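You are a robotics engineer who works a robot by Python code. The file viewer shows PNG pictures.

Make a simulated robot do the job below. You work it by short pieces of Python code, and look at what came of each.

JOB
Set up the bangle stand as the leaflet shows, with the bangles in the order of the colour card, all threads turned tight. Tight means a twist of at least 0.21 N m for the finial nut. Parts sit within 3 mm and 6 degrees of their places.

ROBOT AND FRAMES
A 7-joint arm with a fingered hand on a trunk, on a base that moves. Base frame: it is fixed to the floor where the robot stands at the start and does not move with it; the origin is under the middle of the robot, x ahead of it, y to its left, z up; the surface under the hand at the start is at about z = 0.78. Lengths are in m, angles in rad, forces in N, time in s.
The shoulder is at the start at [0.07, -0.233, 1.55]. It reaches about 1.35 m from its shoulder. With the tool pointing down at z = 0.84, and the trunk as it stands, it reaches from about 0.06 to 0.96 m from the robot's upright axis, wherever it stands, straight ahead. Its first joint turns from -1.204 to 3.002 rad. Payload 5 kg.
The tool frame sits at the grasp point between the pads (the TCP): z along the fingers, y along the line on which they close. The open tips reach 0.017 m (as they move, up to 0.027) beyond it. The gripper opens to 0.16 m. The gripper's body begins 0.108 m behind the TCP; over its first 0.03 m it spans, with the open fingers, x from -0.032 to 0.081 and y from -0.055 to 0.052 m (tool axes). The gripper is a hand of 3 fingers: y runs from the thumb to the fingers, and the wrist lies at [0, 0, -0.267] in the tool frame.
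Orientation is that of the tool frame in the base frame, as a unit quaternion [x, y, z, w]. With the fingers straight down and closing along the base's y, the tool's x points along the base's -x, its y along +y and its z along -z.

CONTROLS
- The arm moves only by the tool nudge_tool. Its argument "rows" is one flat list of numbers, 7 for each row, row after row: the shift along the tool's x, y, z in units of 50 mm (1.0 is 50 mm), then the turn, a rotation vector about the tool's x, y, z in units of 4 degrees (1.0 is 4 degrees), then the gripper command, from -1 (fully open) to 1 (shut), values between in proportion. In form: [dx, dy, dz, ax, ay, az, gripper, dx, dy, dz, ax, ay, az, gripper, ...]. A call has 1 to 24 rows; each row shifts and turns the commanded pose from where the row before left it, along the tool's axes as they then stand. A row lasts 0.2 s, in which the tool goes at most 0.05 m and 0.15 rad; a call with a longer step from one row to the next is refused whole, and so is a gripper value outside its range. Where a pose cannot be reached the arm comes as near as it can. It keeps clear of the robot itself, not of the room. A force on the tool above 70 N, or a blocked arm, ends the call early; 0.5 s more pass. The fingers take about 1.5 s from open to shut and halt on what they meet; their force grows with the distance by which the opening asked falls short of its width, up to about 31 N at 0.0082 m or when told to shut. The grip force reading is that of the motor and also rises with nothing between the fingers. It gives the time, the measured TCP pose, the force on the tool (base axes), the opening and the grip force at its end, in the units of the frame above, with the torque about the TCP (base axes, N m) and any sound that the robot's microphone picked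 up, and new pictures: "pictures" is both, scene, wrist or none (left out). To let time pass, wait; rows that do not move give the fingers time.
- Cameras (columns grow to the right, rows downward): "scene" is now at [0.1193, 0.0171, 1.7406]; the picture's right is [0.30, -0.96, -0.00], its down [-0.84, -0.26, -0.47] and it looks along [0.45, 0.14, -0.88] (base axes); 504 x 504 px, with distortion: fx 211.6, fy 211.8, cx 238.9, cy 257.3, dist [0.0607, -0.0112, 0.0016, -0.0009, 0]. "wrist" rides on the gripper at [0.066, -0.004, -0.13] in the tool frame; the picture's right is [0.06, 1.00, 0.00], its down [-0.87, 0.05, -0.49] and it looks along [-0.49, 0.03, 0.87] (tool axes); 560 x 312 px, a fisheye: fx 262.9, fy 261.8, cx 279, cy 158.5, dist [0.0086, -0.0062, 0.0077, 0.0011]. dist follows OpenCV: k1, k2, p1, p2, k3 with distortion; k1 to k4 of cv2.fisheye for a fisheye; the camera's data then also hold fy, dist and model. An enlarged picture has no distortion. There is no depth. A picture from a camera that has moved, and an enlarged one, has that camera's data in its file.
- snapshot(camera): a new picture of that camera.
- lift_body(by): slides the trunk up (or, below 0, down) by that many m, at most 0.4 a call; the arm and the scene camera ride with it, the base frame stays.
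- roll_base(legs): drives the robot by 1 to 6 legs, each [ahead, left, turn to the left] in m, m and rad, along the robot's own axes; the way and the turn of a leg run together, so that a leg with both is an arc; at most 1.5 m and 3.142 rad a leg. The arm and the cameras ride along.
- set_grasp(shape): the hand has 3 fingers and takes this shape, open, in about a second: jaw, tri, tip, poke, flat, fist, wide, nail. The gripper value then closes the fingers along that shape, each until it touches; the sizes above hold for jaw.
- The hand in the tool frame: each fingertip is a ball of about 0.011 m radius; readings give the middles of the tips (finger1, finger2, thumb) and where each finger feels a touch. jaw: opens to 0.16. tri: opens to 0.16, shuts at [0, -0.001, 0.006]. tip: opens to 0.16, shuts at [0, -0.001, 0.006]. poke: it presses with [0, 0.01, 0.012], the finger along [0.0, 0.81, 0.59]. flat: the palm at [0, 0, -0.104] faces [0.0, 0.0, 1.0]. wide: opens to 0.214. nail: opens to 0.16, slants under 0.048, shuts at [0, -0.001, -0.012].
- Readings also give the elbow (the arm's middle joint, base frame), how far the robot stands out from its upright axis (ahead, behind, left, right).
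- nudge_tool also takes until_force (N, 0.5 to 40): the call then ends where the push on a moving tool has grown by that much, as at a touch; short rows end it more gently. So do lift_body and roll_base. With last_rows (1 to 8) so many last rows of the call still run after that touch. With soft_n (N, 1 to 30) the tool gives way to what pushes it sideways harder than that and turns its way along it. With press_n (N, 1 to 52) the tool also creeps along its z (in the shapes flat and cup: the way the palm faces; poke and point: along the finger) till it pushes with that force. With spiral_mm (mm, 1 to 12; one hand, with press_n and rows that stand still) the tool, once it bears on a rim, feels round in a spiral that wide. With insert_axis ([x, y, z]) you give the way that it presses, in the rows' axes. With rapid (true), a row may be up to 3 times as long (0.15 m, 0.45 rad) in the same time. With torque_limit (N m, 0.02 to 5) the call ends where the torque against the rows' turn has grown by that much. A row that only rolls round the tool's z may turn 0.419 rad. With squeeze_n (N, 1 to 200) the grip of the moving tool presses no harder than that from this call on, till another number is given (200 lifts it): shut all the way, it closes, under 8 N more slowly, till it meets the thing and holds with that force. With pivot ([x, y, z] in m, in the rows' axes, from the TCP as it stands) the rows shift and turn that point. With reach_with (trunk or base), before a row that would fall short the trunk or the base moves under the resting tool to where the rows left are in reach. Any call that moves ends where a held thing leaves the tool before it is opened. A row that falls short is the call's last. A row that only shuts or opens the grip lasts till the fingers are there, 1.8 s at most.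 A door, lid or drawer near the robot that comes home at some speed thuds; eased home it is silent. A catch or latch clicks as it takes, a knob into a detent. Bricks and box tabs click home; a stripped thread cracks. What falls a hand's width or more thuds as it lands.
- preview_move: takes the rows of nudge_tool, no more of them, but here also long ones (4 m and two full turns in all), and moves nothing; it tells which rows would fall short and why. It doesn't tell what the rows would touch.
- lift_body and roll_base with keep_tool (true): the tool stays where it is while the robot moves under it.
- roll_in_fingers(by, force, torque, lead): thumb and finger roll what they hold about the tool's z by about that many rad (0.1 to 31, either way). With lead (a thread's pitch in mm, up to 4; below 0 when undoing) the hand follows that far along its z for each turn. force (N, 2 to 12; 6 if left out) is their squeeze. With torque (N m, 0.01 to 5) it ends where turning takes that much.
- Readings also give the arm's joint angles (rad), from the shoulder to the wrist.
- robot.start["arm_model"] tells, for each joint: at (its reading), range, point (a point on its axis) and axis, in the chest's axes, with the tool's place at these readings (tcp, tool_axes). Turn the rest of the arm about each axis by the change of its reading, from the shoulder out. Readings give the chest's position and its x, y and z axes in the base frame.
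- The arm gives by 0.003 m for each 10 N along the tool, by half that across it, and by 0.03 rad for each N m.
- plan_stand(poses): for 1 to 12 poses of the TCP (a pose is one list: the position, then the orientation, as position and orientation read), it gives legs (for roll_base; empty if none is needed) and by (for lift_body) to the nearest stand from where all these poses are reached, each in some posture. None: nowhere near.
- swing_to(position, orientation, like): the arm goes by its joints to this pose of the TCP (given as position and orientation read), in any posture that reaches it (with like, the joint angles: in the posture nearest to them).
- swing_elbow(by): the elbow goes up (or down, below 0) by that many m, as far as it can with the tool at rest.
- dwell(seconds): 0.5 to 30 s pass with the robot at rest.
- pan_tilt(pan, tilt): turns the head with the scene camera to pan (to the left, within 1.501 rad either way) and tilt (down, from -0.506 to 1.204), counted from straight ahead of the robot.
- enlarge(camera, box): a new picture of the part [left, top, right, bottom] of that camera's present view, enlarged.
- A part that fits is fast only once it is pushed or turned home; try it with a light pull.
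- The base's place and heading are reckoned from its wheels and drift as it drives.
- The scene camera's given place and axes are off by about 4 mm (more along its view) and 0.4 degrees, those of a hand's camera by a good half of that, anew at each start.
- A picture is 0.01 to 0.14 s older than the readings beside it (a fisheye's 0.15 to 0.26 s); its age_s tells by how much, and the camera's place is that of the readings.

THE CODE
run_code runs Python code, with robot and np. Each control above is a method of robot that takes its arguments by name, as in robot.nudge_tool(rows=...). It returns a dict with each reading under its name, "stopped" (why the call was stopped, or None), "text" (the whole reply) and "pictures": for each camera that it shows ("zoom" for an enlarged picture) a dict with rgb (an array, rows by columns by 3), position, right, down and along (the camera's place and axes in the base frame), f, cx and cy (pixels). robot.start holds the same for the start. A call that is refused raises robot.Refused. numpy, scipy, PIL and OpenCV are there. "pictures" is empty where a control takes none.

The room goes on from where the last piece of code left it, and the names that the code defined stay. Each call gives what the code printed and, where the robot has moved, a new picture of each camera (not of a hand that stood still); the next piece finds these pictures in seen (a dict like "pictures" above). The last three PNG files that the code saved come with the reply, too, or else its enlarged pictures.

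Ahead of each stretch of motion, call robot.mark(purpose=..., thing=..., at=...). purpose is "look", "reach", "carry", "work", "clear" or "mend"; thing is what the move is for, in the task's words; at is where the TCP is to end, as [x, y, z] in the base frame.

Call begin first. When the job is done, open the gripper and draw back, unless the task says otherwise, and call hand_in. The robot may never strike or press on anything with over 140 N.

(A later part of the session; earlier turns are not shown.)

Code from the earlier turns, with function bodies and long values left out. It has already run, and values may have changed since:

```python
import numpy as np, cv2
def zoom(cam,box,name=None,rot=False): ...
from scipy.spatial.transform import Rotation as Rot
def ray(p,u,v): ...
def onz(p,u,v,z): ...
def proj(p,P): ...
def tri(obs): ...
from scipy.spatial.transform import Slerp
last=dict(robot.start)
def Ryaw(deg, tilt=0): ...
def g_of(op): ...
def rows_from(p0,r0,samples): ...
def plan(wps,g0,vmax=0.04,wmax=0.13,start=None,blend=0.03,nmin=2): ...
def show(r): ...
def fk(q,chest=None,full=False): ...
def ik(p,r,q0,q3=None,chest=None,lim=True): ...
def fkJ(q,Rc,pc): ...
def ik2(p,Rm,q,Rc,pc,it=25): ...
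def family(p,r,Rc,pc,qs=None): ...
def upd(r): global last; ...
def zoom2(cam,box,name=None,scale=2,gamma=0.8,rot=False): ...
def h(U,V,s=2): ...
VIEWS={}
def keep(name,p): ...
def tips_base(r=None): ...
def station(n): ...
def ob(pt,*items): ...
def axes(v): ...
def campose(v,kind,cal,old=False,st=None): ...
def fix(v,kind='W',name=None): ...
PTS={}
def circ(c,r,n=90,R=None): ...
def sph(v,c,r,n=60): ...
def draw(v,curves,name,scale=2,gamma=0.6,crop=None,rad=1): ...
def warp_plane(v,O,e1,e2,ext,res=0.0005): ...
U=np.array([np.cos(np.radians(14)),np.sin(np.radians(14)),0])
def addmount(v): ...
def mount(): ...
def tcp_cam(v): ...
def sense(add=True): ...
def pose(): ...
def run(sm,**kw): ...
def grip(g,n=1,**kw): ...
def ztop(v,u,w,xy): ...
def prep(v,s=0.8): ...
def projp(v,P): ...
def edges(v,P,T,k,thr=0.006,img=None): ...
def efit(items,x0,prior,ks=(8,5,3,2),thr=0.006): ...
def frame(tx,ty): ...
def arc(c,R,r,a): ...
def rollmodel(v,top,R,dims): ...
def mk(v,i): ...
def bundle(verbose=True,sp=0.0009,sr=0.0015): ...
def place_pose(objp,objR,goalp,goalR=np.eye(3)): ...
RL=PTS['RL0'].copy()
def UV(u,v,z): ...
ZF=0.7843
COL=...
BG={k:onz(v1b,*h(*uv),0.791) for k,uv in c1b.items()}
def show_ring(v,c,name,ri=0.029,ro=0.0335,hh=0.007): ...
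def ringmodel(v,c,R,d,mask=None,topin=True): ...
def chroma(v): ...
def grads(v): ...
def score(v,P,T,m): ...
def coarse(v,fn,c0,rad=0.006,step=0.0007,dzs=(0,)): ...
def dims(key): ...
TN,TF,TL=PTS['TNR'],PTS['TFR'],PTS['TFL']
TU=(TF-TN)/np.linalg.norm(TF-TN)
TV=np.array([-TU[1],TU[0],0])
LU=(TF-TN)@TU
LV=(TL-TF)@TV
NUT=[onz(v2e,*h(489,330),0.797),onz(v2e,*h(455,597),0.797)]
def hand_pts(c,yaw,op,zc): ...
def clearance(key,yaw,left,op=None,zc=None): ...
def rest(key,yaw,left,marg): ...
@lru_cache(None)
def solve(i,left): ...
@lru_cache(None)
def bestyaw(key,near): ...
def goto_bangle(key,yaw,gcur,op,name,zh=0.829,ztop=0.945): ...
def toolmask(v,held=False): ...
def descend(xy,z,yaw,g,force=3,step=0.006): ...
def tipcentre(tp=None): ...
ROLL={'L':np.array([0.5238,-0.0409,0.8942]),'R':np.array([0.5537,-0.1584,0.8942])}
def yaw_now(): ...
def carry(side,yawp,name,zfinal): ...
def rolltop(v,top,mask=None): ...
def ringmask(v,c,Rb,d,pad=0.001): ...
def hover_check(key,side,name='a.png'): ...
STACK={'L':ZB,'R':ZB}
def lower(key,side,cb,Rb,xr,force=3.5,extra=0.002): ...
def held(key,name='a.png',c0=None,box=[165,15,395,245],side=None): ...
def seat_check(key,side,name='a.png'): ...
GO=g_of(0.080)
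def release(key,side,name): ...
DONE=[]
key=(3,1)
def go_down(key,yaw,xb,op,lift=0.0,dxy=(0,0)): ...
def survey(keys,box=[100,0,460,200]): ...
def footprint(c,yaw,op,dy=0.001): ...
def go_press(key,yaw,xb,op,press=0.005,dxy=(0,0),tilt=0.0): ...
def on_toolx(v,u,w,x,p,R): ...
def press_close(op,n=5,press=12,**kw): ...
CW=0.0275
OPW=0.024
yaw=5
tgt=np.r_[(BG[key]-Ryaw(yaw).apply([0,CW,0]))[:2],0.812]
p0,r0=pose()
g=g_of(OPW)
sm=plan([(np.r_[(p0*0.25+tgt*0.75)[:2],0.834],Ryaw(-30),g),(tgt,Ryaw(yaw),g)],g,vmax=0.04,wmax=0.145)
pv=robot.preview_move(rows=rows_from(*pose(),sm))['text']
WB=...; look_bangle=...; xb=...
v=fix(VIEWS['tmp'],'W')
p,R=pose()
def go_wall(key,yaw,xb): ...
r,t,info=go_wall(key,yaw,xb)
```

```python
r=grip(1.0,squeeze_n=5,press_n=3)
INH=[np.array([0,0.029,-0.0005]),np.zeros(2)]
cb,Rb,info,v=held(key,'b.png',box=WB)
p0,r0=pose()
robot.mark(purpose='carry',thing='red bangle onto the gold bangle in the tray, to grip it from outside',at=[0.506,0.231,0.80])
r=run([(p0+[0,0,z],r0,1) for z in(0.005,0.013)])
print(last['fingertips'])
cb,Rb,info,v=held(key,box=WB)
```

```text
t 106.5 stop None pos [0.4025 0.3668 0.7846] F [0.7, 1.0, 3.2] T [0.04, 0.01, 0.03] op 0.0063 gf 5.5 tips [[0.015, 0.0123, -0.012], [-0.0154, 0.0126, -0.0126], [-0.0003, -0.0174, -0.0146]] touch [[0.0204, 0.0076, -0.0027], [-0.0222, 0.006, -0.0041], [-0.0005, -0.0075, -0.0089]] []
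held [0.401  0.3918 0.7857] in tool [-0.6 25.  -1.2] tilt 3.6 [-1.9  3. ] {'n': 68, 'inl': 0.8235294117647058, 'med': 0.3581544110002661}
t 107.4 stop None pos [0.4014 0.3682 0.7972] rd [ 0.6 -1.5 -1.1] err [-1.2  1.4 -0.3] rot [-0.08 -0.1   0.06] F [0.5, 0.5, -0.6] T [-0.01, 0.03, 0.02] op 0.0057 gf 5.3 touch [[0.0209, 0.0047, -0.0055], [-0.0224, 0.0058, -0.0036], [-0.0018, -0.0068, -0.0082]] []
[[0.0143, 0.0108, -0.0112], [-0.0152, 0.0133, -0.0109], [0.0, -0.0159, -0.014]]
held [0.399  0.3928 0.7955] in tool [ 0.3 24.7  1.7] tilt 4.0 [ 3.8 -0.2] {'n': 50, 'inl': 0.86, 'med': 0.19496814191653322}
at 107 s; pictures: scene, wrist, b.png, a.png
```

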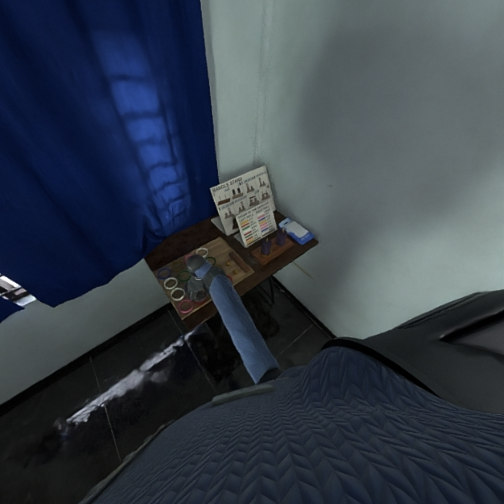

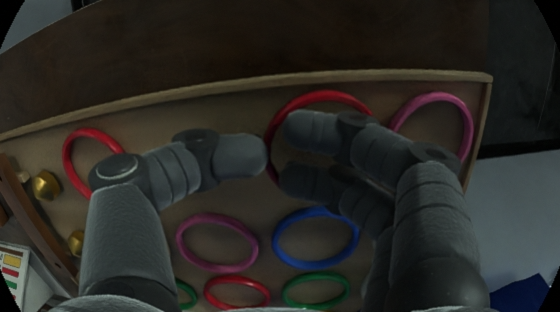

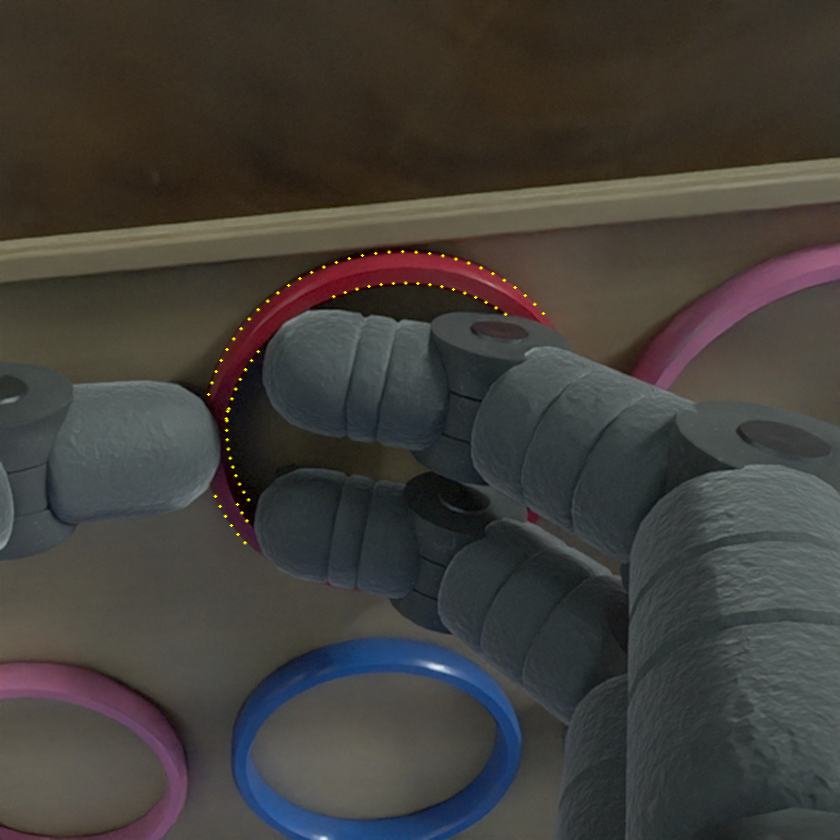

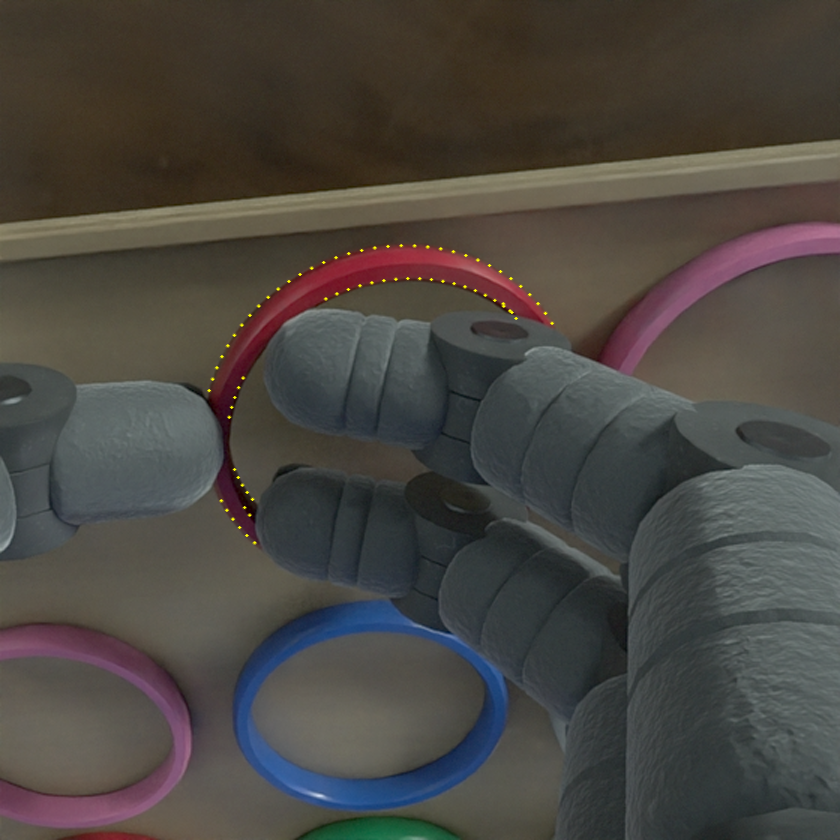

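```python
PED=(2,3);YP=-31
def to_ped(key,ped,yawp,lift_first=False):
    p0,r0=pose();R=Ryaw(yawp);off=R.apply(INH[0]*[1,1,0])
    tgt=np.r_[(BG[ped]-off)[:2],ZF+0.015+0.015]
    d=tgt-p0;d[2]=0;L=np.linalg.norm(d)
    w1=np.r_[p0[:2],ZF+0.030]
    sm=plan([(w1,r0,1),(np.r_[(p0+d*0.6)[:2],ZF+0.036],Slerp([0,1],Rot.concatenate([r0,R]))(0.6),1),(tgt,R,1)],1,vmax=0.03,wmax=0.12,blend=0.012)
    if lift_first: sm=[(p0+[0,0,0.004],r0,1)]+[s for s in sm if s[0][2]>p0[2]+0.006]
    return run(sm)
def ped_check(key,ped,name='a.png'):
    cb,Rb,info,v=held(key,None,box=WB);tm=toolmask(v);rm=ringmask(v,cb,Rb,dims(key),pad=0.0005);m=lambda P:tm(P)&rm(P);d=dims(ped)
    c=coarse(v,lambda c:ringmodel(v,c,np.eye(3),d,m),BG[ped],rad=0.003,step=0.0006)
    x,inf2=efit([(v,lambda x:ringmodel(v,x,np.eye(3),d,m))],c,[.0015,.0015,.001],ks=(3,2,2))
    print('pedestal',x,((x-BG[ped])*1000).round(1),inf2,'offset',((x-cb)*1000).round(1))
    P,T,k=ringmodel(v,x,np.eye(3),d,m)
    draw(v,[v['_ring'],P[k]],name,scale=1.5)
    return cb,Rb,x,info,inf2
r=to_ped(key,PED,YP)
cb,Rb,xp,i1,i2=ped_check(key,PED)
```

```text
t 109.5 stop None pos [0.5115 0.2355 0.815 ] rd [-0.9 -1.1  0.2] err [2.8 0.7 0.7] rot [-0.2   0.12  0.41] F [0.7, -0.2, -0.6] T [0.0, 0.01, -0.01] op 0.0053 gf 5.0 touch [[0.0214, 0.0047, -0.0028], [-0.021, 0.0053, -0.0029], [-0.0011, -0.0069, -0.0068]] []
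held [0.5236 0.2563 0.811 ] in tool [ 0.2 24.1  4. ] tilt 6.4 [ 6.1 -0.3] {'n': 61, 'inl': 0.9508196721311475, 'med': 0.19667826182615958}
pedestal [0.522  0.2545 0.7857] [ 0.8 -1.6  1.4] {'n': 44, 'inl': 0.8409090909090909, 'med': 0.40579368809328187} offset [ -1.6  -1.8 -25.3]
at 110 s; pictures: scene, wrist, a.png
```

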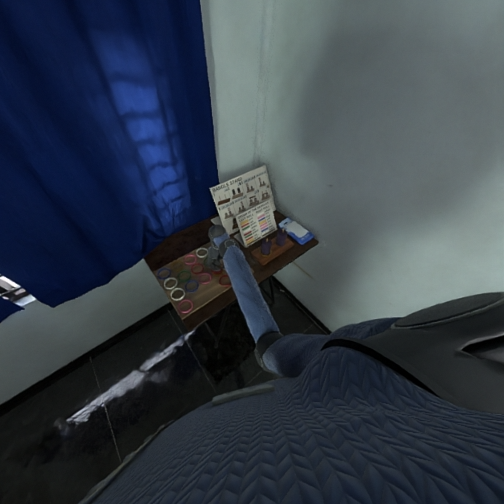

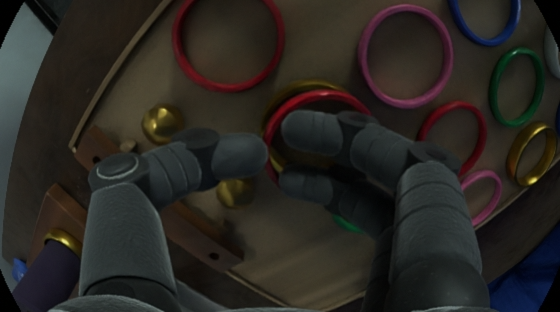

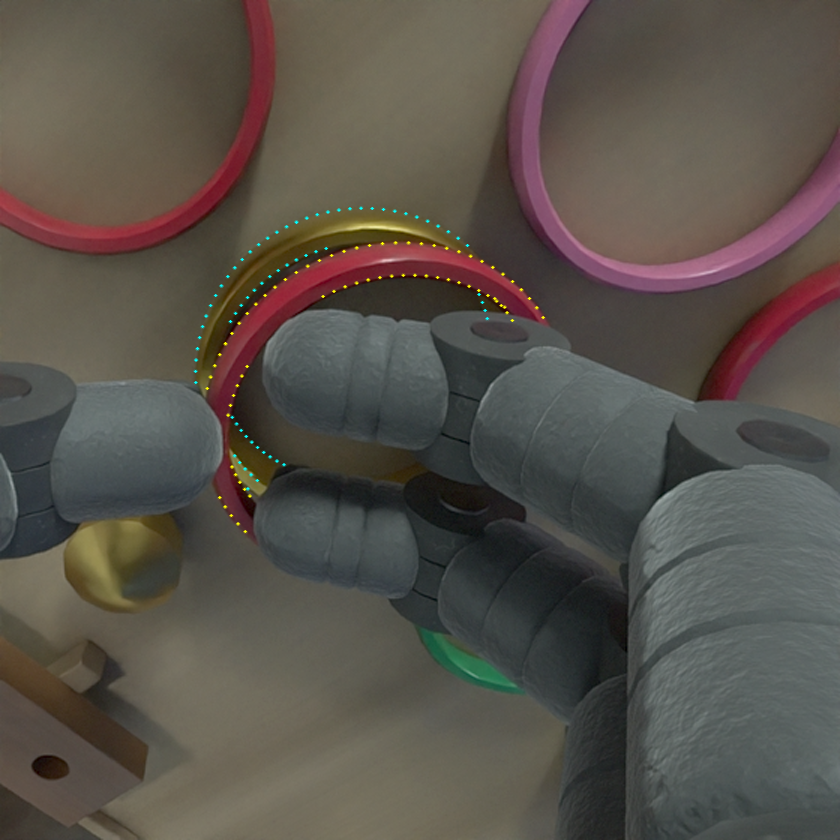

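```python
OPO=0.071
def set_on_ped(key,ped,cb,Rb,xp,yawp):
    p0,r0=pose();top=xp[2]+dims(ped)[3]
    tilt=np.arccos(Rb[2,2]);dz=cb[2]-top+0.030*np.sin(tilt)*0.8
    d=np.r_[(xp-cb)[:2],0]
    sm=[(p0+d-[0,0,0.003],r0,1),(p0+d-[0,0,dz*0.65],r0,1),(p0+d-[0,0,dz],r0,1)]
    r=run(sm,until_force=2.5)
    r=grip(g_of(0.016))
    p0,r0=pose();R=Ryaw(yawp);tgt=np.r_[(xp-R.apply([0,0.0005,0]))[:2],top+0.008+0.0225]
    robot.mark(purpose='reach',thing=COL[key[0]][key[1]]+' bangle, from outside',at=[float(tgt[0]),float(tgt[1]),float(top+0.008)])
    e=tgt-p0
    sm=[(p0+[0,0,0.008],r0,g_of(0.016)),(p0+e*[0.15,0.15,0.68],r0,g_of(0.024)),(p0+e*[0.6,0.6,0.95],R,g_of(0.048)),(tgt,R,g_of(OPO)),(tgt,R,g_of(OPO))]
    r=run(sm)
    return top
top=set_on_ped(key,PED,cb,Rb,xp,YP)
print(last['fingertips'])
xb,info=look_bangle(key,c0=np.r_[xp[:2],top],rad=0.005)
```

```text
t 110.6 stop None pos [0.508  0.2335 0.8022] rd [ 0.6  0.3 -2.1] err [-1.9 -0.2  0. ] rot [ 0.07 -0.1   0.01] F [-0.3, 0.0, 0.5] T [0.02, -0.01, 0.02] op 0.0055 gf 4.8 touch [[0.0213, 0.0057, -0.0026], [-0.0211, 0.0045, -0.0033], [-0.0013, -0.0079, -0.0077]] []
t 111.6 stop None pos [0.5078 0.2335 0.802 ] F [0.5, 0.7, 0.9] T [-0.04, -0.01, -0.02] op 0.015 gf 0.1 tips [[0.0141, 0.0181, -0.0117], [-0.0145, 0.0175, -0.0116], [-0.0002, -0.0209, -0.0131]] touch None []
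t 113.2 stop None pos [0.5208 0.2521 0.8273] rd [2. 0. 3.] err [-0.9 -2.  -3.9] rot [-0.14  0.08 -0.1 ] F [0.2, 0.6, -0.1] T [-0.03, 0.0, 0.02] op 0.0713 gf 0.1 touch None []
[[0.0155, 0.0459, 0.0059], [-0.0141, 0.0464, 0.0063], [-0.0004, -0.0477, 0.0042]]
bangle [0.5199 0.2549 0.7977] vs plan [-2.1  0.3 -3. ] {'n': 171, 'inl': 0.8830409356725146, 'med': 0.18569654658503007}
at 113 s; pictures: scene, wrist, a.png
```

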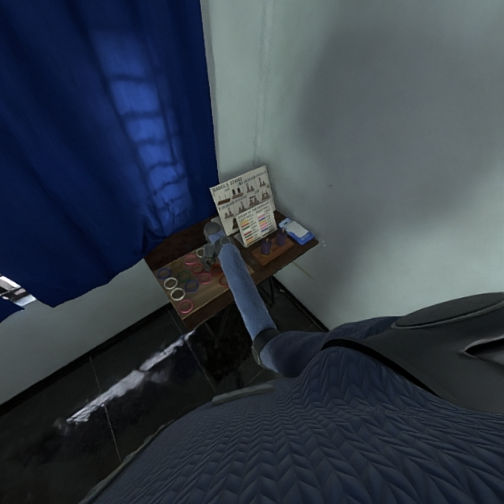

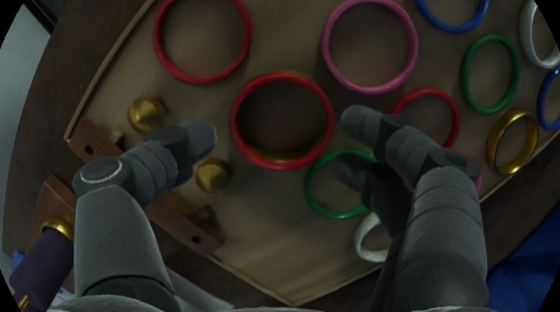

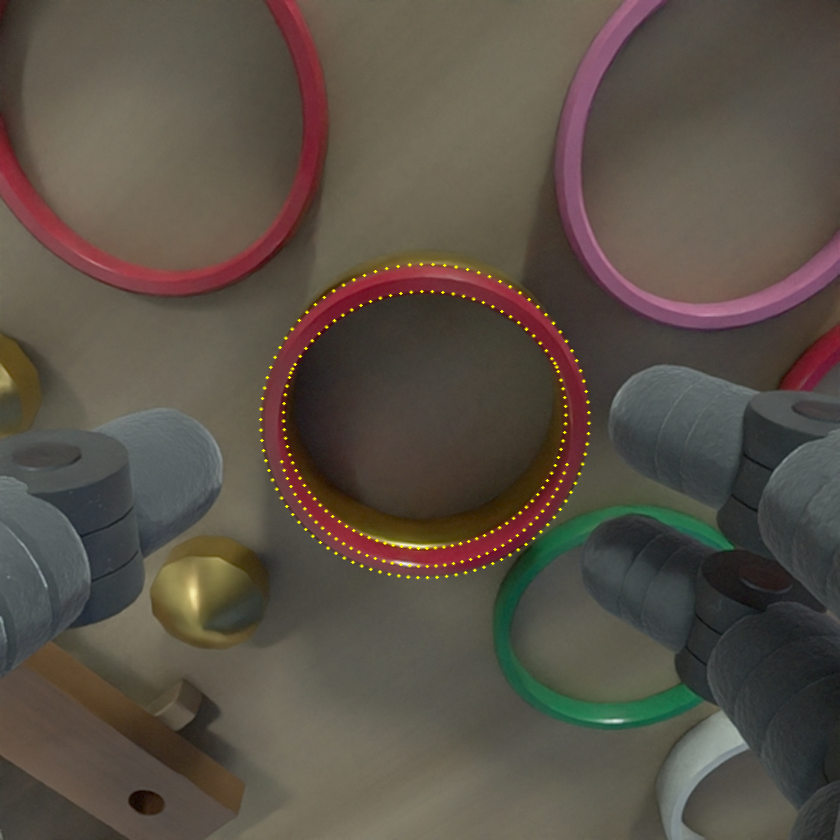

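```python
def grip_outside(key,yaw,xb,centre=-0.0015,sq=6):
    """centre: height of the tips' middles over the bangle's top edge before closing"""
    R=Ryaw(yaw);xy=(xb-R.apply([0,0.0003,0]))[:2];g=g_of(OPO)
    p0,r0=pose();z=xb[2]+dims(key)[3]+centre+0.0055;dz=p0[2]-z
    n=max(2,int(np.ceil((dz-0.003)/0.005)))
    sm=[(np.r_[xy,p0[2]-0.003-(dz-0.003)*i/n],R,g) for i in range(n+1)]
    sm+=[(np.r_[xy,z-0.003],R,g_of(0.066))]
    r=run(sm,until_force=3)
    if r['stopped']: return None
    r=grip(1.0,squeeze_n=sq)
    global INH
    INH=[np.array([0,0.0,dims(key)[3]-0.002]),np.zeros(2)]
    cb,Rb,info,v=held(key,'b.png')
    tp=np.array(last['fingertips']);print('tips over the top edge (mm)',((INH[0][2]-dims(key)[3]-tp[:,2])*1000).round(1))
    return info
info=grip_outside(key,YP,xb)
```

```text
t 114.7 stop None pos [0.5211 0.2551 0.8092] rd [ 0.7 -0.8  0.1] err [1.3 0.5 2.5] rot [-0.15 -0.05 -0.02] F [-0.1, 0.5, 0.2] T [0.0, 0.02, 0.0] op 0.0713 gf 5.4 touch None []
t 115.9 stop stopped in row 1: the held thing left the tool; the commanded pose is now the measured one pos [0.5209 0.2552 0.8089] F [-1.2, 0.3, -0.2] T [0.02, -0.02, 0.0] op 0.0649 gf 0.0 tips [[0.0152, 0.0301, -0.0127], [-0.0148, 0.0461, 0.0046], [0.0006, -0.0487, 0.0041]] touch None []
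held [0.5198 0.2517 0.7997] in tool [-0.9 -3.6  9.2] tilt 0.1 [ 0.  -0.1] {'n': 154, 'inl': 0.8441558441558441, 'med': 0.38512576991692765}
tips over the top edge (mm) [13.9 -3.4 -2.9]
at 116 s; pictures: scene, wrist, b.png
```

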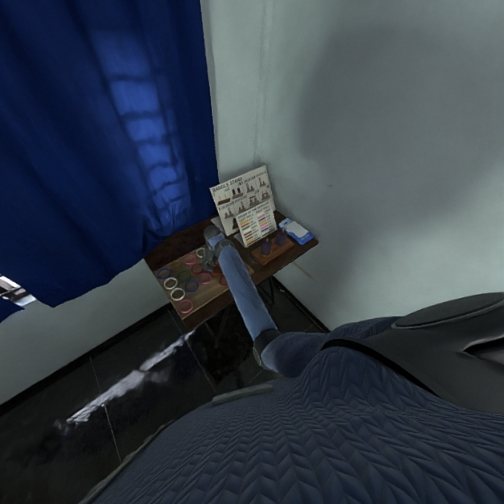

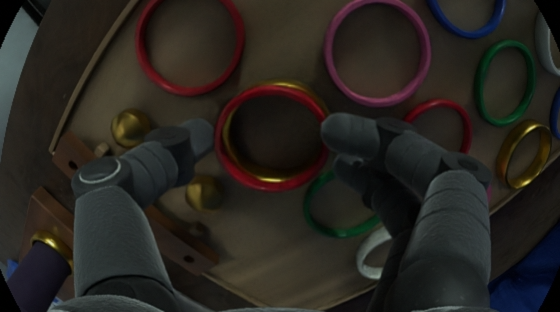

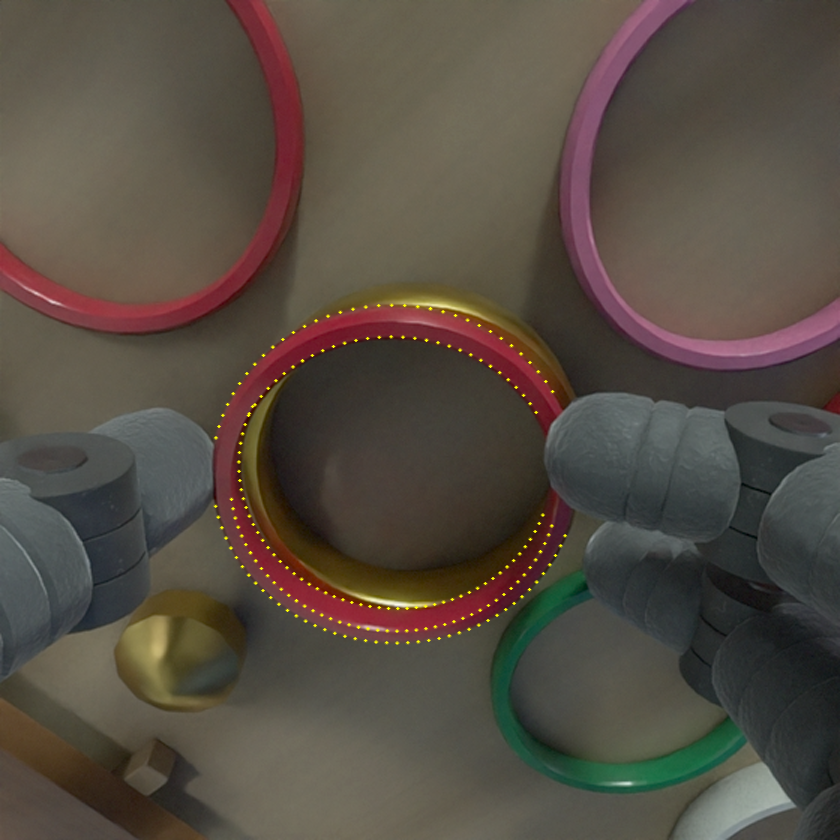

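```python
p0,r0=pose();g=g_of(0.082)
robot.mark(purpose='mend',thing='red bangle, from outside',at=[0.5198,0.2517,0.812])
r=run([(p0+[0,0,0.002],r0,g),(p0+[0,-0.001,0.014],r0,g),(p0+[-0.001,-0.003,0.029],r0,g)],squeeze_n=9)
r=upd(robot.set_grasp(shape='jaw'));sense()
xb,info=look_bangle(key,c0=np.r_[0.5198,0.2517,0.7997],rad=0.005)
```

```text
t 117.2 stop None pos [0.5203 0.2507 0.8385] rd [-0.8 -1.3  0.2] err [ 0.4 -1.6  0.7] rot [-0.03  0.06  0.02] F [0.0, 0.2, -0.3] T [0.0, 0.03, 0.03] op 0.0817 gf 0.1 touch None []
bangle [0.5215 0.2532 0.8004] vs plan [1.7 1.5 0.7] {'n': 173, 'inl': 0.9364161849710982, 'med': 0.38401361995125094}
at 118 s; pictures: scene, wrist, a.png
```

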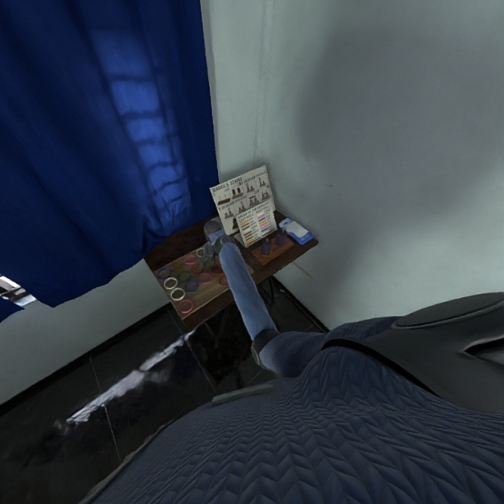

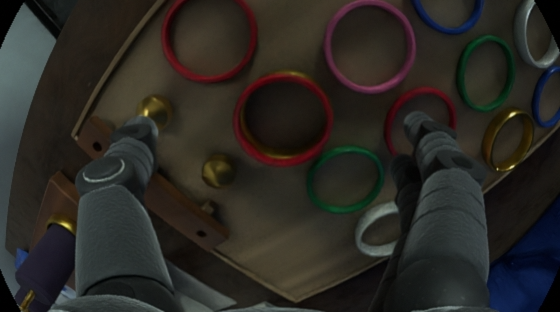

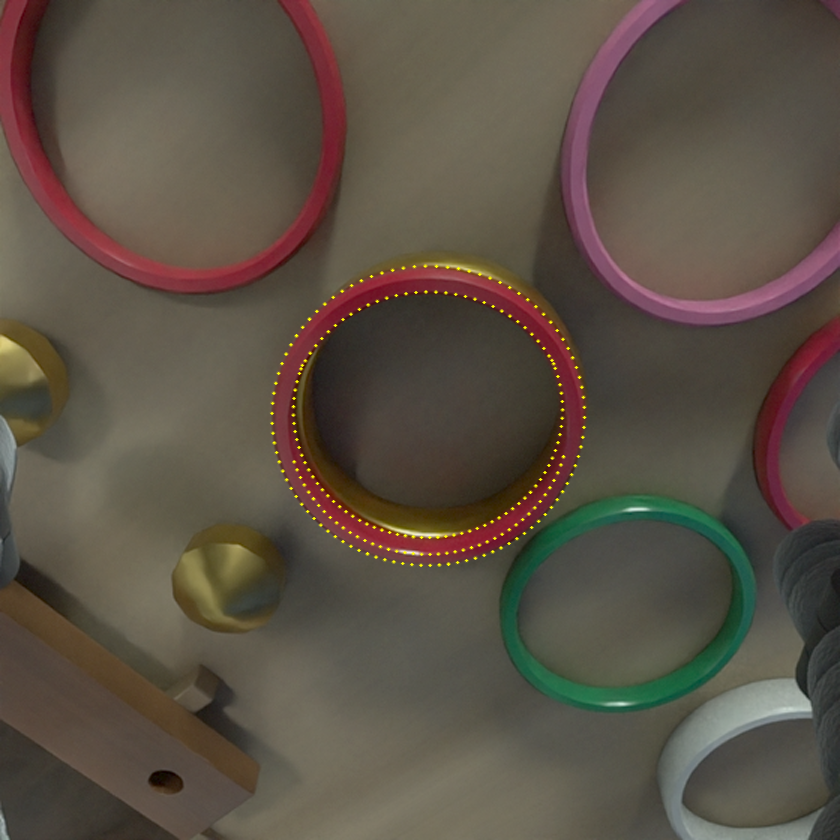

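```python
OPO=0.076
def grip_outside(key,yaw,xb,centre=-0.0005,sq=8,dy=0.0005,wait=4):
    """centre: height of the fingers' tip middles over the bangle's top edge"""
    R=Ryaw(yaw);xy=(xb-R.apply([0,dy,0]))[:2];g=g_of(OPO)
    p0,r0=pose();z=xb[2]+dims(key)[3]+centre+0.006;dz=p0[2]-z
    sm=[(np.r_[p0[:2]+(xy-p0[:2])*(i+1)/wait,p0[2]-0.003*(i+1)/wait],R,g) for i in range(wait)]
    n=max(2,int(np.ceil((dz-0.003)/0.005)))
    sm+=[(np.r_[xy,p0[2]-0.003-(dz-0.003)*(i+1)/n],R,g) for i in range(n)]
    r=run(sm,until_force=3,squeeze_n=sq)
    if r['stopped']: return None
    r=grip(1.0,squeeze_n=sq)
    global INH
    INH=[np.array([0,0.0,dims(key)[3]+0.006+centre]),np.zeros(2)]
    cb,Rb,info,v=held(key,'b.png')
    tp=np.array(last['fingertips']);hh=(INH[0][2]-dims(key)[3]-tp[:,2]);print('tips over the top edge (mm)',(hh*1000).round(1))
    return info,hh
res=grip_outside(key,YP,xb,dy=-0.001)
```

```text
t 120.4 stop None pos [0.5216 0.2562 0.8117] rd [-0.1 -0.8  0.1] err [-0.4  2.1 -2.2] rot [-0.07  0.1  -0.03] F [0.2, -0.7, 0.1] T [0.03, 0.02, -0.02] op 0.0762 gf 0.0 touch None []
t 121.8 stop None pos [0.5216 0.2563 0.8117] F [0.2, -0.2, -0.2] T [0.01, -0.01, 0.01] op 0.0605 gf 8.1 tips [[0.0148, 0.039, 0.0058], [-0.0146, 0.0411, 0.0061], [-0.0001, -0.0421, 0.0041]] touch [[0.0111, 0.0312, 0.0063], [-0.0126, 0.0333, 0.0055], [-0.001, -0.0316, 0.0045]] []
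held [0.5221 0.2556 0.7992] in tool [-0.8 -0.3 12.5] tilt 1.1 [ 0.9 -0.5] {'n': 153, 'inl': 0.7647058823529411, 'med': 0.41494973502714994}
tips over the top edge (mm) [-1.3 -1.6  0.4]
at 122 s; pictures: scene, wrist, b.png
```

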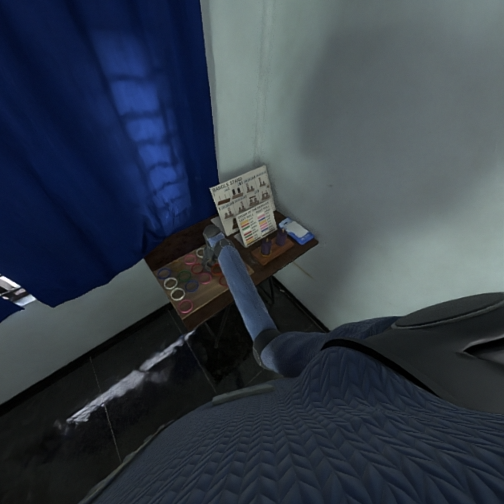

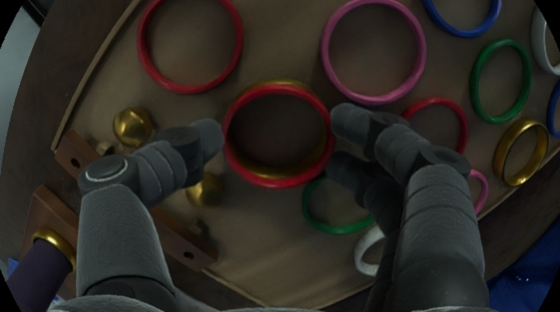

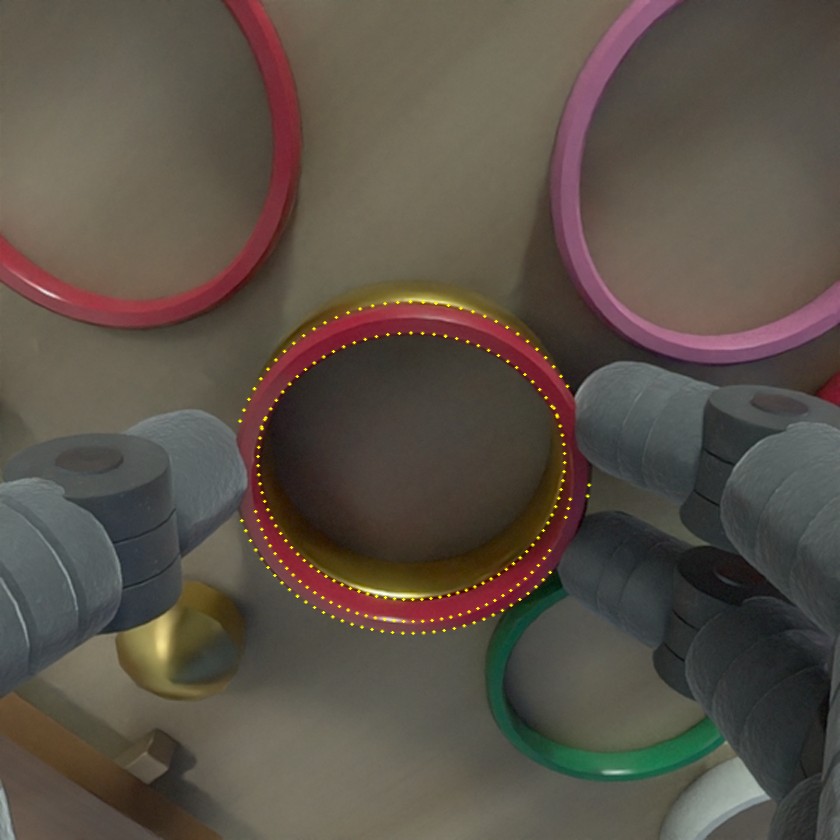

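```python
def carry(side,yawp,name,zfinal):
    p0,r0=pose();R=Ryaw(yawp);c=ROLL[side];off=R.apply(INH[0]);y0=yaw_now()
    zt=max(0.929-off[2],0.947)
    hov=np.r_[c[:2],0.9015]-off
    w1=p0+[0,0,0.04];w3=np.r_[hov[:2],zt+0.003]
    d=w3-w1;d[2]=0;L=np.linalg.norm(d);e=d/L
    L2=max(0.075,(w3-RL)@e+0.075) if side=='R' else 0.075
    w2=np.r_[(w3-e*L2)[:2],zt]
    if w2@U>0.565: w2=w2-U*(w2@U-0.565)
    f=(L-L2)/L
    sm=plan([(w1,r0,1),(w2,Ryaw(y0+(yawp-y0)*max(f,0.85)),1),(w3,R,1),(hov,R,1)],1,vmax=0.038,wmax=0.13,blend=0.022)
    sm=[(p0+[0,0,0.004],r0,1)]+sm
    pv=robot.preview_move(rows=rows_from(*pose(),sm))['text']
    if 'every row' not in pv: print(len(sm),pv);return None
    robot.mark(purpose='carry',thing=name,at=[float(hov[0]),float(hov[1]),float(zfinal-off[2])])
    return run(sm)
r=carry('L',-31,'red bangle onto the left roll',STACK['L'])
if r and not r['stopped']: cb,Rb,xr,i1,i2=hover_check(key,'L')
```

```text
t 125.1 stop None pos [ 0.5233 -0.0419  0.9127] rd [-0.8 -0.3  1.5] err [-0.  -1.7 -1.3] rot [ 0.03 -0.16  0.09] F [-0.8, -0.5, -0.5] T [0.0, 0.04, -0.02] op 0.0602 gf 7.7 touch [[0.0108, 0.0312, 0.0062], [-0.0141, 0.0335, 0.0055], [-0.0009, -0.0317, 0.0047]] []
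held [ 0.5245 -0.043   0.8993] in tool [-1.7 -0.4 13.5] tilt 0.6 [-0.5 -0.1] {'n': 155, 'inl': 0.9096774193548387, 'med': 0.31877279731514796}
roll [ 0.5248 -0.042   0.8922] vs [ 1.  -1.1 -2. ] {'n': 69, 'inl': 0.9855072463768116, 'med': 0.1119882324099668} offset [ 0.3  1.  -7.1]
at 125 s; pictures: scene, wrist, a.png
```

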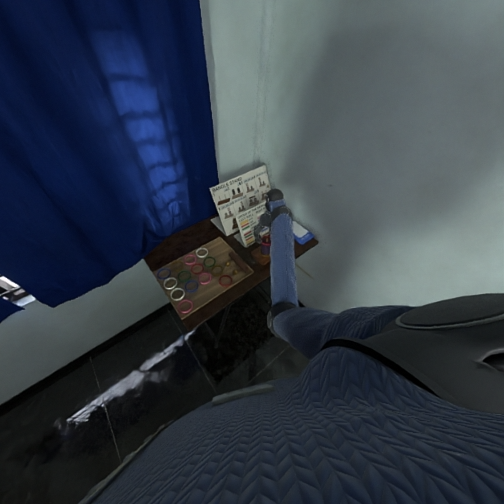

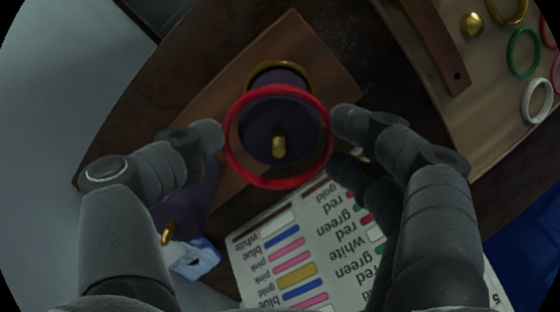

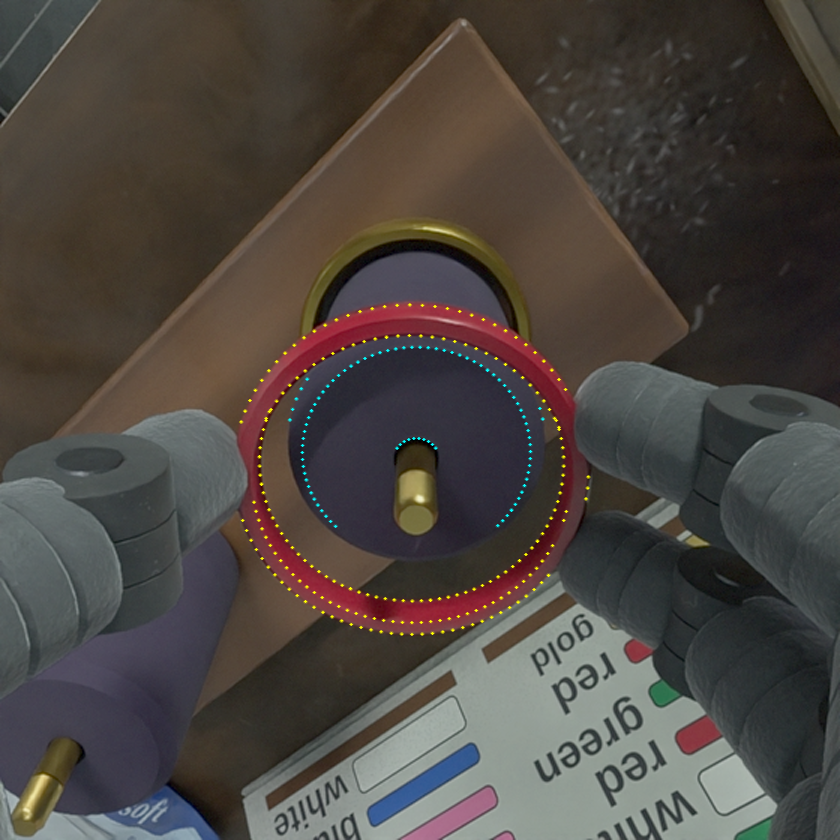

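```python
r,sh=lower(key,'L',cb,Rb,xr)
off=seat_check(key,'L')
```

```text
t 129.1 stop None pos [ 0.5235 -0.0397  0.8275] rd [-0.5 -1.   1.7] err [-0.1  1.2  1. ] rot [-0.06  0.07 -0.04] F [0.1, 1.1, 0.4] T [0.01, 0.0, 0.01] op 0.0602 gf 8.3 touch [[0.0102, 0.0311, 0.0061], [-0.0131, 0.0329, 0.0063], [-0.0009, -0.0322, 0.0053]] []
short of the expected seat by -1.0 mm
roll [ 0.5244 -0.0413  0.891 ] {'n': 89, 'inl': 0.9775280898876404, 'med': 0.12219290126719742} bangle off its seat (mm) [0.4 0.4 0.1]
at 129 s; pictures: scene, wrist, a.png
```

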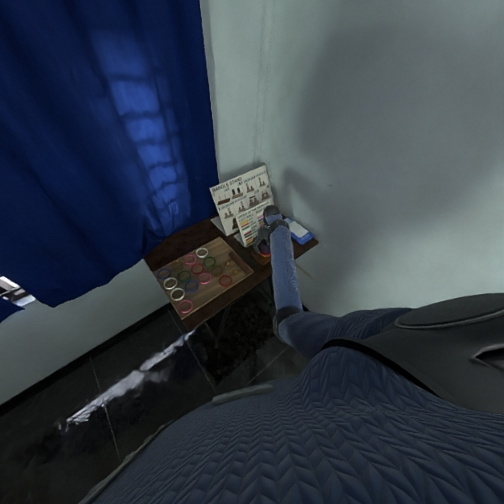

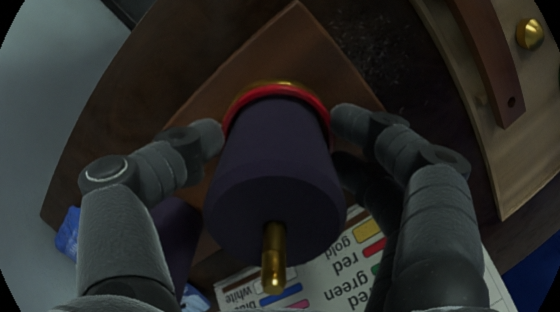

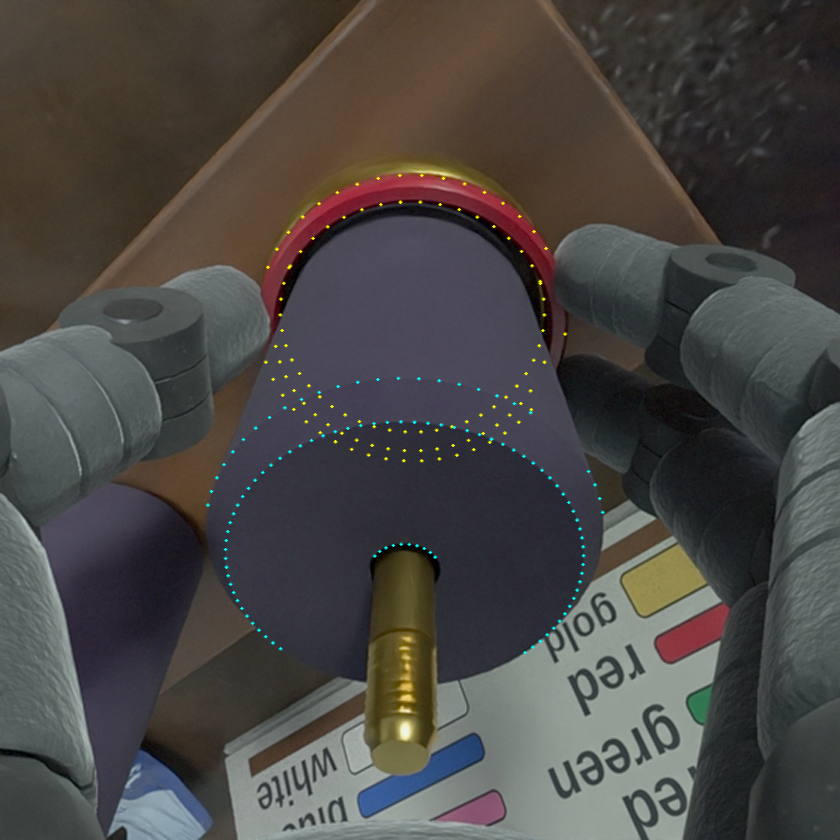

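```python
HT={k:dims(k)[3] for k in BG if k not in((3,2),(3,1))}   # height of what stands in each cell
def handpts(kind):
    if kind=='pinch': F=[(0.0225,-0.0118,0.011),(0.0452,-0.021,0.012),(0.076,-0.053,0.014)];Tt=[(-0.0246,-0.012,0.011),(-0.048,-0.022,0.012),(-0.076,-0.056,0.015)]
    else: F=[(0.048,0.006,0.0115),(0.060,-0.018,0.0125),(0.076,-0.058,0.014)];Tt=[(-0.049,0.005,0.0115),(-0.057,-0.020,0.0125),(-0.076,-0.056,0.015)]
    P=[]
    for x,ch in((0.015,F),(-0.015,F),(0,Tt)):
        ch=np.array(ch)
        for a,b in zip(ch[:-1],ch[1:]):
            for f in np.linspace(0,1,5): P.append(np.r_[x,a*(1-f)+b*f])
        if kind!='pinch':
            for sx in(-.007,.007):
                for dy,dz in((0,0.0132),(0.0057,0.0105),(0.009,0.005)): P.append([x+sx,ch[0,0]+np.sign(ch[0,0])*dy,ch[0,1]+dz,0.0])
    return np.array(P)
def room(kind,key,yaw,zbot,ht,c=None):
    """least gap between the hand and the other things; zbot: the bangle's lower face over the floor"""
    Hh=handpts(kind);R=Ryaw(yaw);c=BG[key] if c is None else c
    tcp=np.r_[c[:2],ZF+zbot]-R.apply([0,CW,0]) if kind=='pinch' else np.r_[c[:2],ZF+zbot]
    P=tcp+R.apply(Hh[:,:3]);rr=Hh[:,3];m=1
    for cc,ro,hh in [(BG[k],0.034,hh) for k,hh in ht.items() if k!=key]+[(n,0.0145,0.026) for n in NUT]+[(PTS['BF']*(1-f)+PTS['BN']*f,0.016,0.022) for f in np.linspace(-0.15,1.15,12)]:
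        dr=np.maximum(np.linalg.norm(P[:,:2]-cc[:2],axis=1)-ro,0);dz=np.maximum(P[:,2]-ZF-hh,0);m=min(m,(np.hypot(dr,dz)-rr).min())
    a=(P-TN)@TU;b=(P-TN)@TV;din=np.minimum(np.minimum(a,LU-a),np.minimum(b,LV-b))
    dr=np.maximum(np.abs(din-0.002)-0.002,0);dz=np.maximum(P[:,2]-ZF-0.005,0)
    return min(m,(np.hypot(dr,dz)-rr).min())
def pickyaw(kind,key,zbot,ht,pref,need=0.004,rng=np.arange(-136,60,3.),c=None):
    cl=np.array([room(kind,key,y,zbot,ht,c) for y in rng]);sc=np.minimum(cl,need)*1000-0.012*np.abs(rng-pref);i=sc.argmax();return float(rng[i]),round(cl[i]*1000,1)
S1_=[((3,3),(2,3)),((1,1),(2,3)),((2,2),(0,1)),((0,2),(0,1)),((0,0),(0,1)),((1,2),(0,3)),((1,3),(0,3))]
import itertools
def trial(seq,verbose=False):
    ht=dict(HT);y=-31;tot=0;pos=RL
    for k,pd in seq:
        y1,c1=pickyaw('pinch',k,0,ht,y,rng=np.arange(-136,60,6.));del ht[k]
        y2,c2=pickyaw('pinch',pd,ht[pd],ht,y1,rng=np.arange(-136,60,6.));ht[pd]+=0.008
        tot+=abs(y1-y)*0.002+abs(y2-y1)*0.004+np.linalg.norm((BG[k]-pos)[:2])+max(0,3.5-c1)*0.2+max(0,3.5-c2)*0.2;y=y2;pos=BG[pd]
        if verbose: print(COL[k[0]][k[1]],k,y1,c1,'->',pd,y2,c2)
    return tot
A_=[((3,3),(2,3)),((1,1),(2,3))];C_=[((1,2),(0,3)),((1,3),(0,3))]
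cands=[]
for B_ in([((2,2),(0,1)),((0,2),(0,1)),((0,0),(0,1))],[((0,2),(0,1)),((2,2),(0,1)),((0,0),(0,1))]):
    cands+=[A_+B_+C_,A_+C_[:1]+B_+C_[1:],A_+C_+B_,A_[:1]+C_[:1]+A_[1:]+B_+C_[1:],A_[:1]+C_+A_[1:]+B_,A_+B_[:1]+C_[:1]+B_[1:]+C_[1:]]
sc=[trial(s) for s in cands];print(np.round(sc,2));SESS=cands[int(np.argmin(sc))];trial(SESS,True)
```

```text
[1.32 1.73 1.6  1.69 1.61 1.31 1.52 1.73 1.6  1.89 1.8  1.9 ]
red (3, 3) -10.0 7.8 -> (2, 3) -16.0 8.6
green (1, 1) -22.0 3.0 -> (2, 3) -22.0 11.2
pink (2, 2) -28.0 7.6 -> (0, 1) -28.0 16.1
red (1, 2) -58.0 5.7 -> (0, 3) -58.0 8.0
pink (0, 2) -58.0 14.4 -> (0, 1) -58.0 31.6
blue (0, 0) -34.0 8.1 -> (0, 1) -34.0 39.1
green (1, 3) -22.0 5.1 -> (0, 3) -22.0 31.8
at 129 s; pictures: none, as the robot has not moved
```

```python
def release_nail(key,side,name,lift=0.0):
    p0,r0=pose();robot.mark(purpose='clear',thing=name,at=[float(p0[0]),float(p0[1]),0.95])
    if lift: run([(p0,r0,GO),(p0,r0,GO),(p0+[0,0,lift*0.4],r0,GO),(p0+[0,0,lift],r0,GO)])
    r=upd(robot.set_grasp(shape='nail'));sense();STACK[side]+=dims(key)[3];DONE.append(key)
def nm(key): return COL[key[0]][key[1]]+' bangle'
def reach_pinch(key,yaw,from_stand=False,gcur=None):
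    p0,r0=pose();R=Ryaw(yaw);y0=yaw_now();g=g_of(OPW)
    tgt=np.r_[(BG[key]-R.apply([0,CW,0]))[:2],ZF+0.026]
    d=tgt-p0;d[2]=0;L=np.linalg.norm(d);e=d/L
    if from_stand:
        w1=np.r_[p0[:2],0.951];L2=max(0.07,(RL-w1)@e+0.085)
        wps=[(w1,r0,0),(np.r_[(w1+e*L2)[:2],0.943],Ryaw(y0+(yaw-y0)*min(L2/L,0.3)),0),(np.r_[(tgt-e*0.02)[:2],ZF+0.06],Ryaw(y0+(yaw-y0)*0.97),0),(tgt,R,0)]
        sm=plan(wps,0,vmax=0.042,wmax=0.14,blend=0.03)
        k=next(i for i,s in enumerate(sm) if (s[0]-w1)@e>L2-0.03)
        sm=[(a,b,g_of(0.09) if i<k else g) for i,(a,b,_) in enumerate(sm)]
    else:
        zs=ZF+max([0.015]+[hh for k,hh in HT.items() if segdist(BG[k],p0,tgt)<0.095])+0.012
        wps=[(np.r_[p0[:2],zs+0.006],r0,g),(np.r_[(tgt-e*0.008)[:2],zs+0.004],R,g),(tgt,R,g)]
        sm=plan(wps,g,vmax=0.035,wmax=0.14,blend=0.012)
        sm=[(a,b,gcur if (gcur is not None and i<2) else g) for i,(a,b,_) in enumerate(sm)]
    pv=robot.preview_move(rows=rows_from(*pose(),sm))['text']
    if 'every row' not in pv: print(len(sm),pv);return None
    robot.mark(purpose='reach',thing=nm(key),at=[float(tgt[0]),float(tgt[1]),0.785])
    return run(sm,squeeze_n=20)
def segdist(c,a,b):
    c,a,b=[np.array(x)[:2] for x in(c,a,b)];t=np.clip((c-a)@(b-a)/max((b-a)@(b-a),1e-9),0,1);return np.linalg.norm(a+t*(b-a)-c)
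release_nail((3,1),'L','red bangle',lift=0.010)
key,ped=SESS[0];yaw,_=pickyaw('pinch',key,0,HT,-31);print(key,yaw,_)
r=reach_pinch(key,yaw,True)
if r: xb,info=look_bangle(key,box=WB);print(last['fingertips'])
Bx=zoom2('scene',[245,215,300,270],'b.png')
```

```text
t 131.3 stop None pos [ 0.5225 -0.04    0.8382] rd [ 0.8  0.3 -0.3] err [-1.  -0.3  0.7] rot [ 0.18 -0.07  0.  ] F [0.0, -0.2, -0.4] T [0.0, 0.03, 0.0] op 0.0785 gf 0.1 touch None []
(3, 3) -13.0 5.7
t 135.7 stop None pos [0.4395 0.2108 0.8136] rd [-1.  -0.5 -0.8] err [1.6 0.6 3.3] rot [-0.22  0.01 -0.17] F [0.4, -0.4, 0.2] T [0.0, 0.01, 0.03] op 0.0252 gf 0.0 touch None []
bangle [0.4459 0.2359 0.7858] vs plan [ 1.8 -1.2  1.5] {'n': 90, 'inl': 0.8111111111111111, 'med': 0.41291087308389673}
[[0.0147, 0.0228, -0.012], [-0.0152, 0.0224, -0.0115], [0.0001, -0.0238, -0.0142]]
at 136 s; pictures: scene, wrist, a.png, b.png
```

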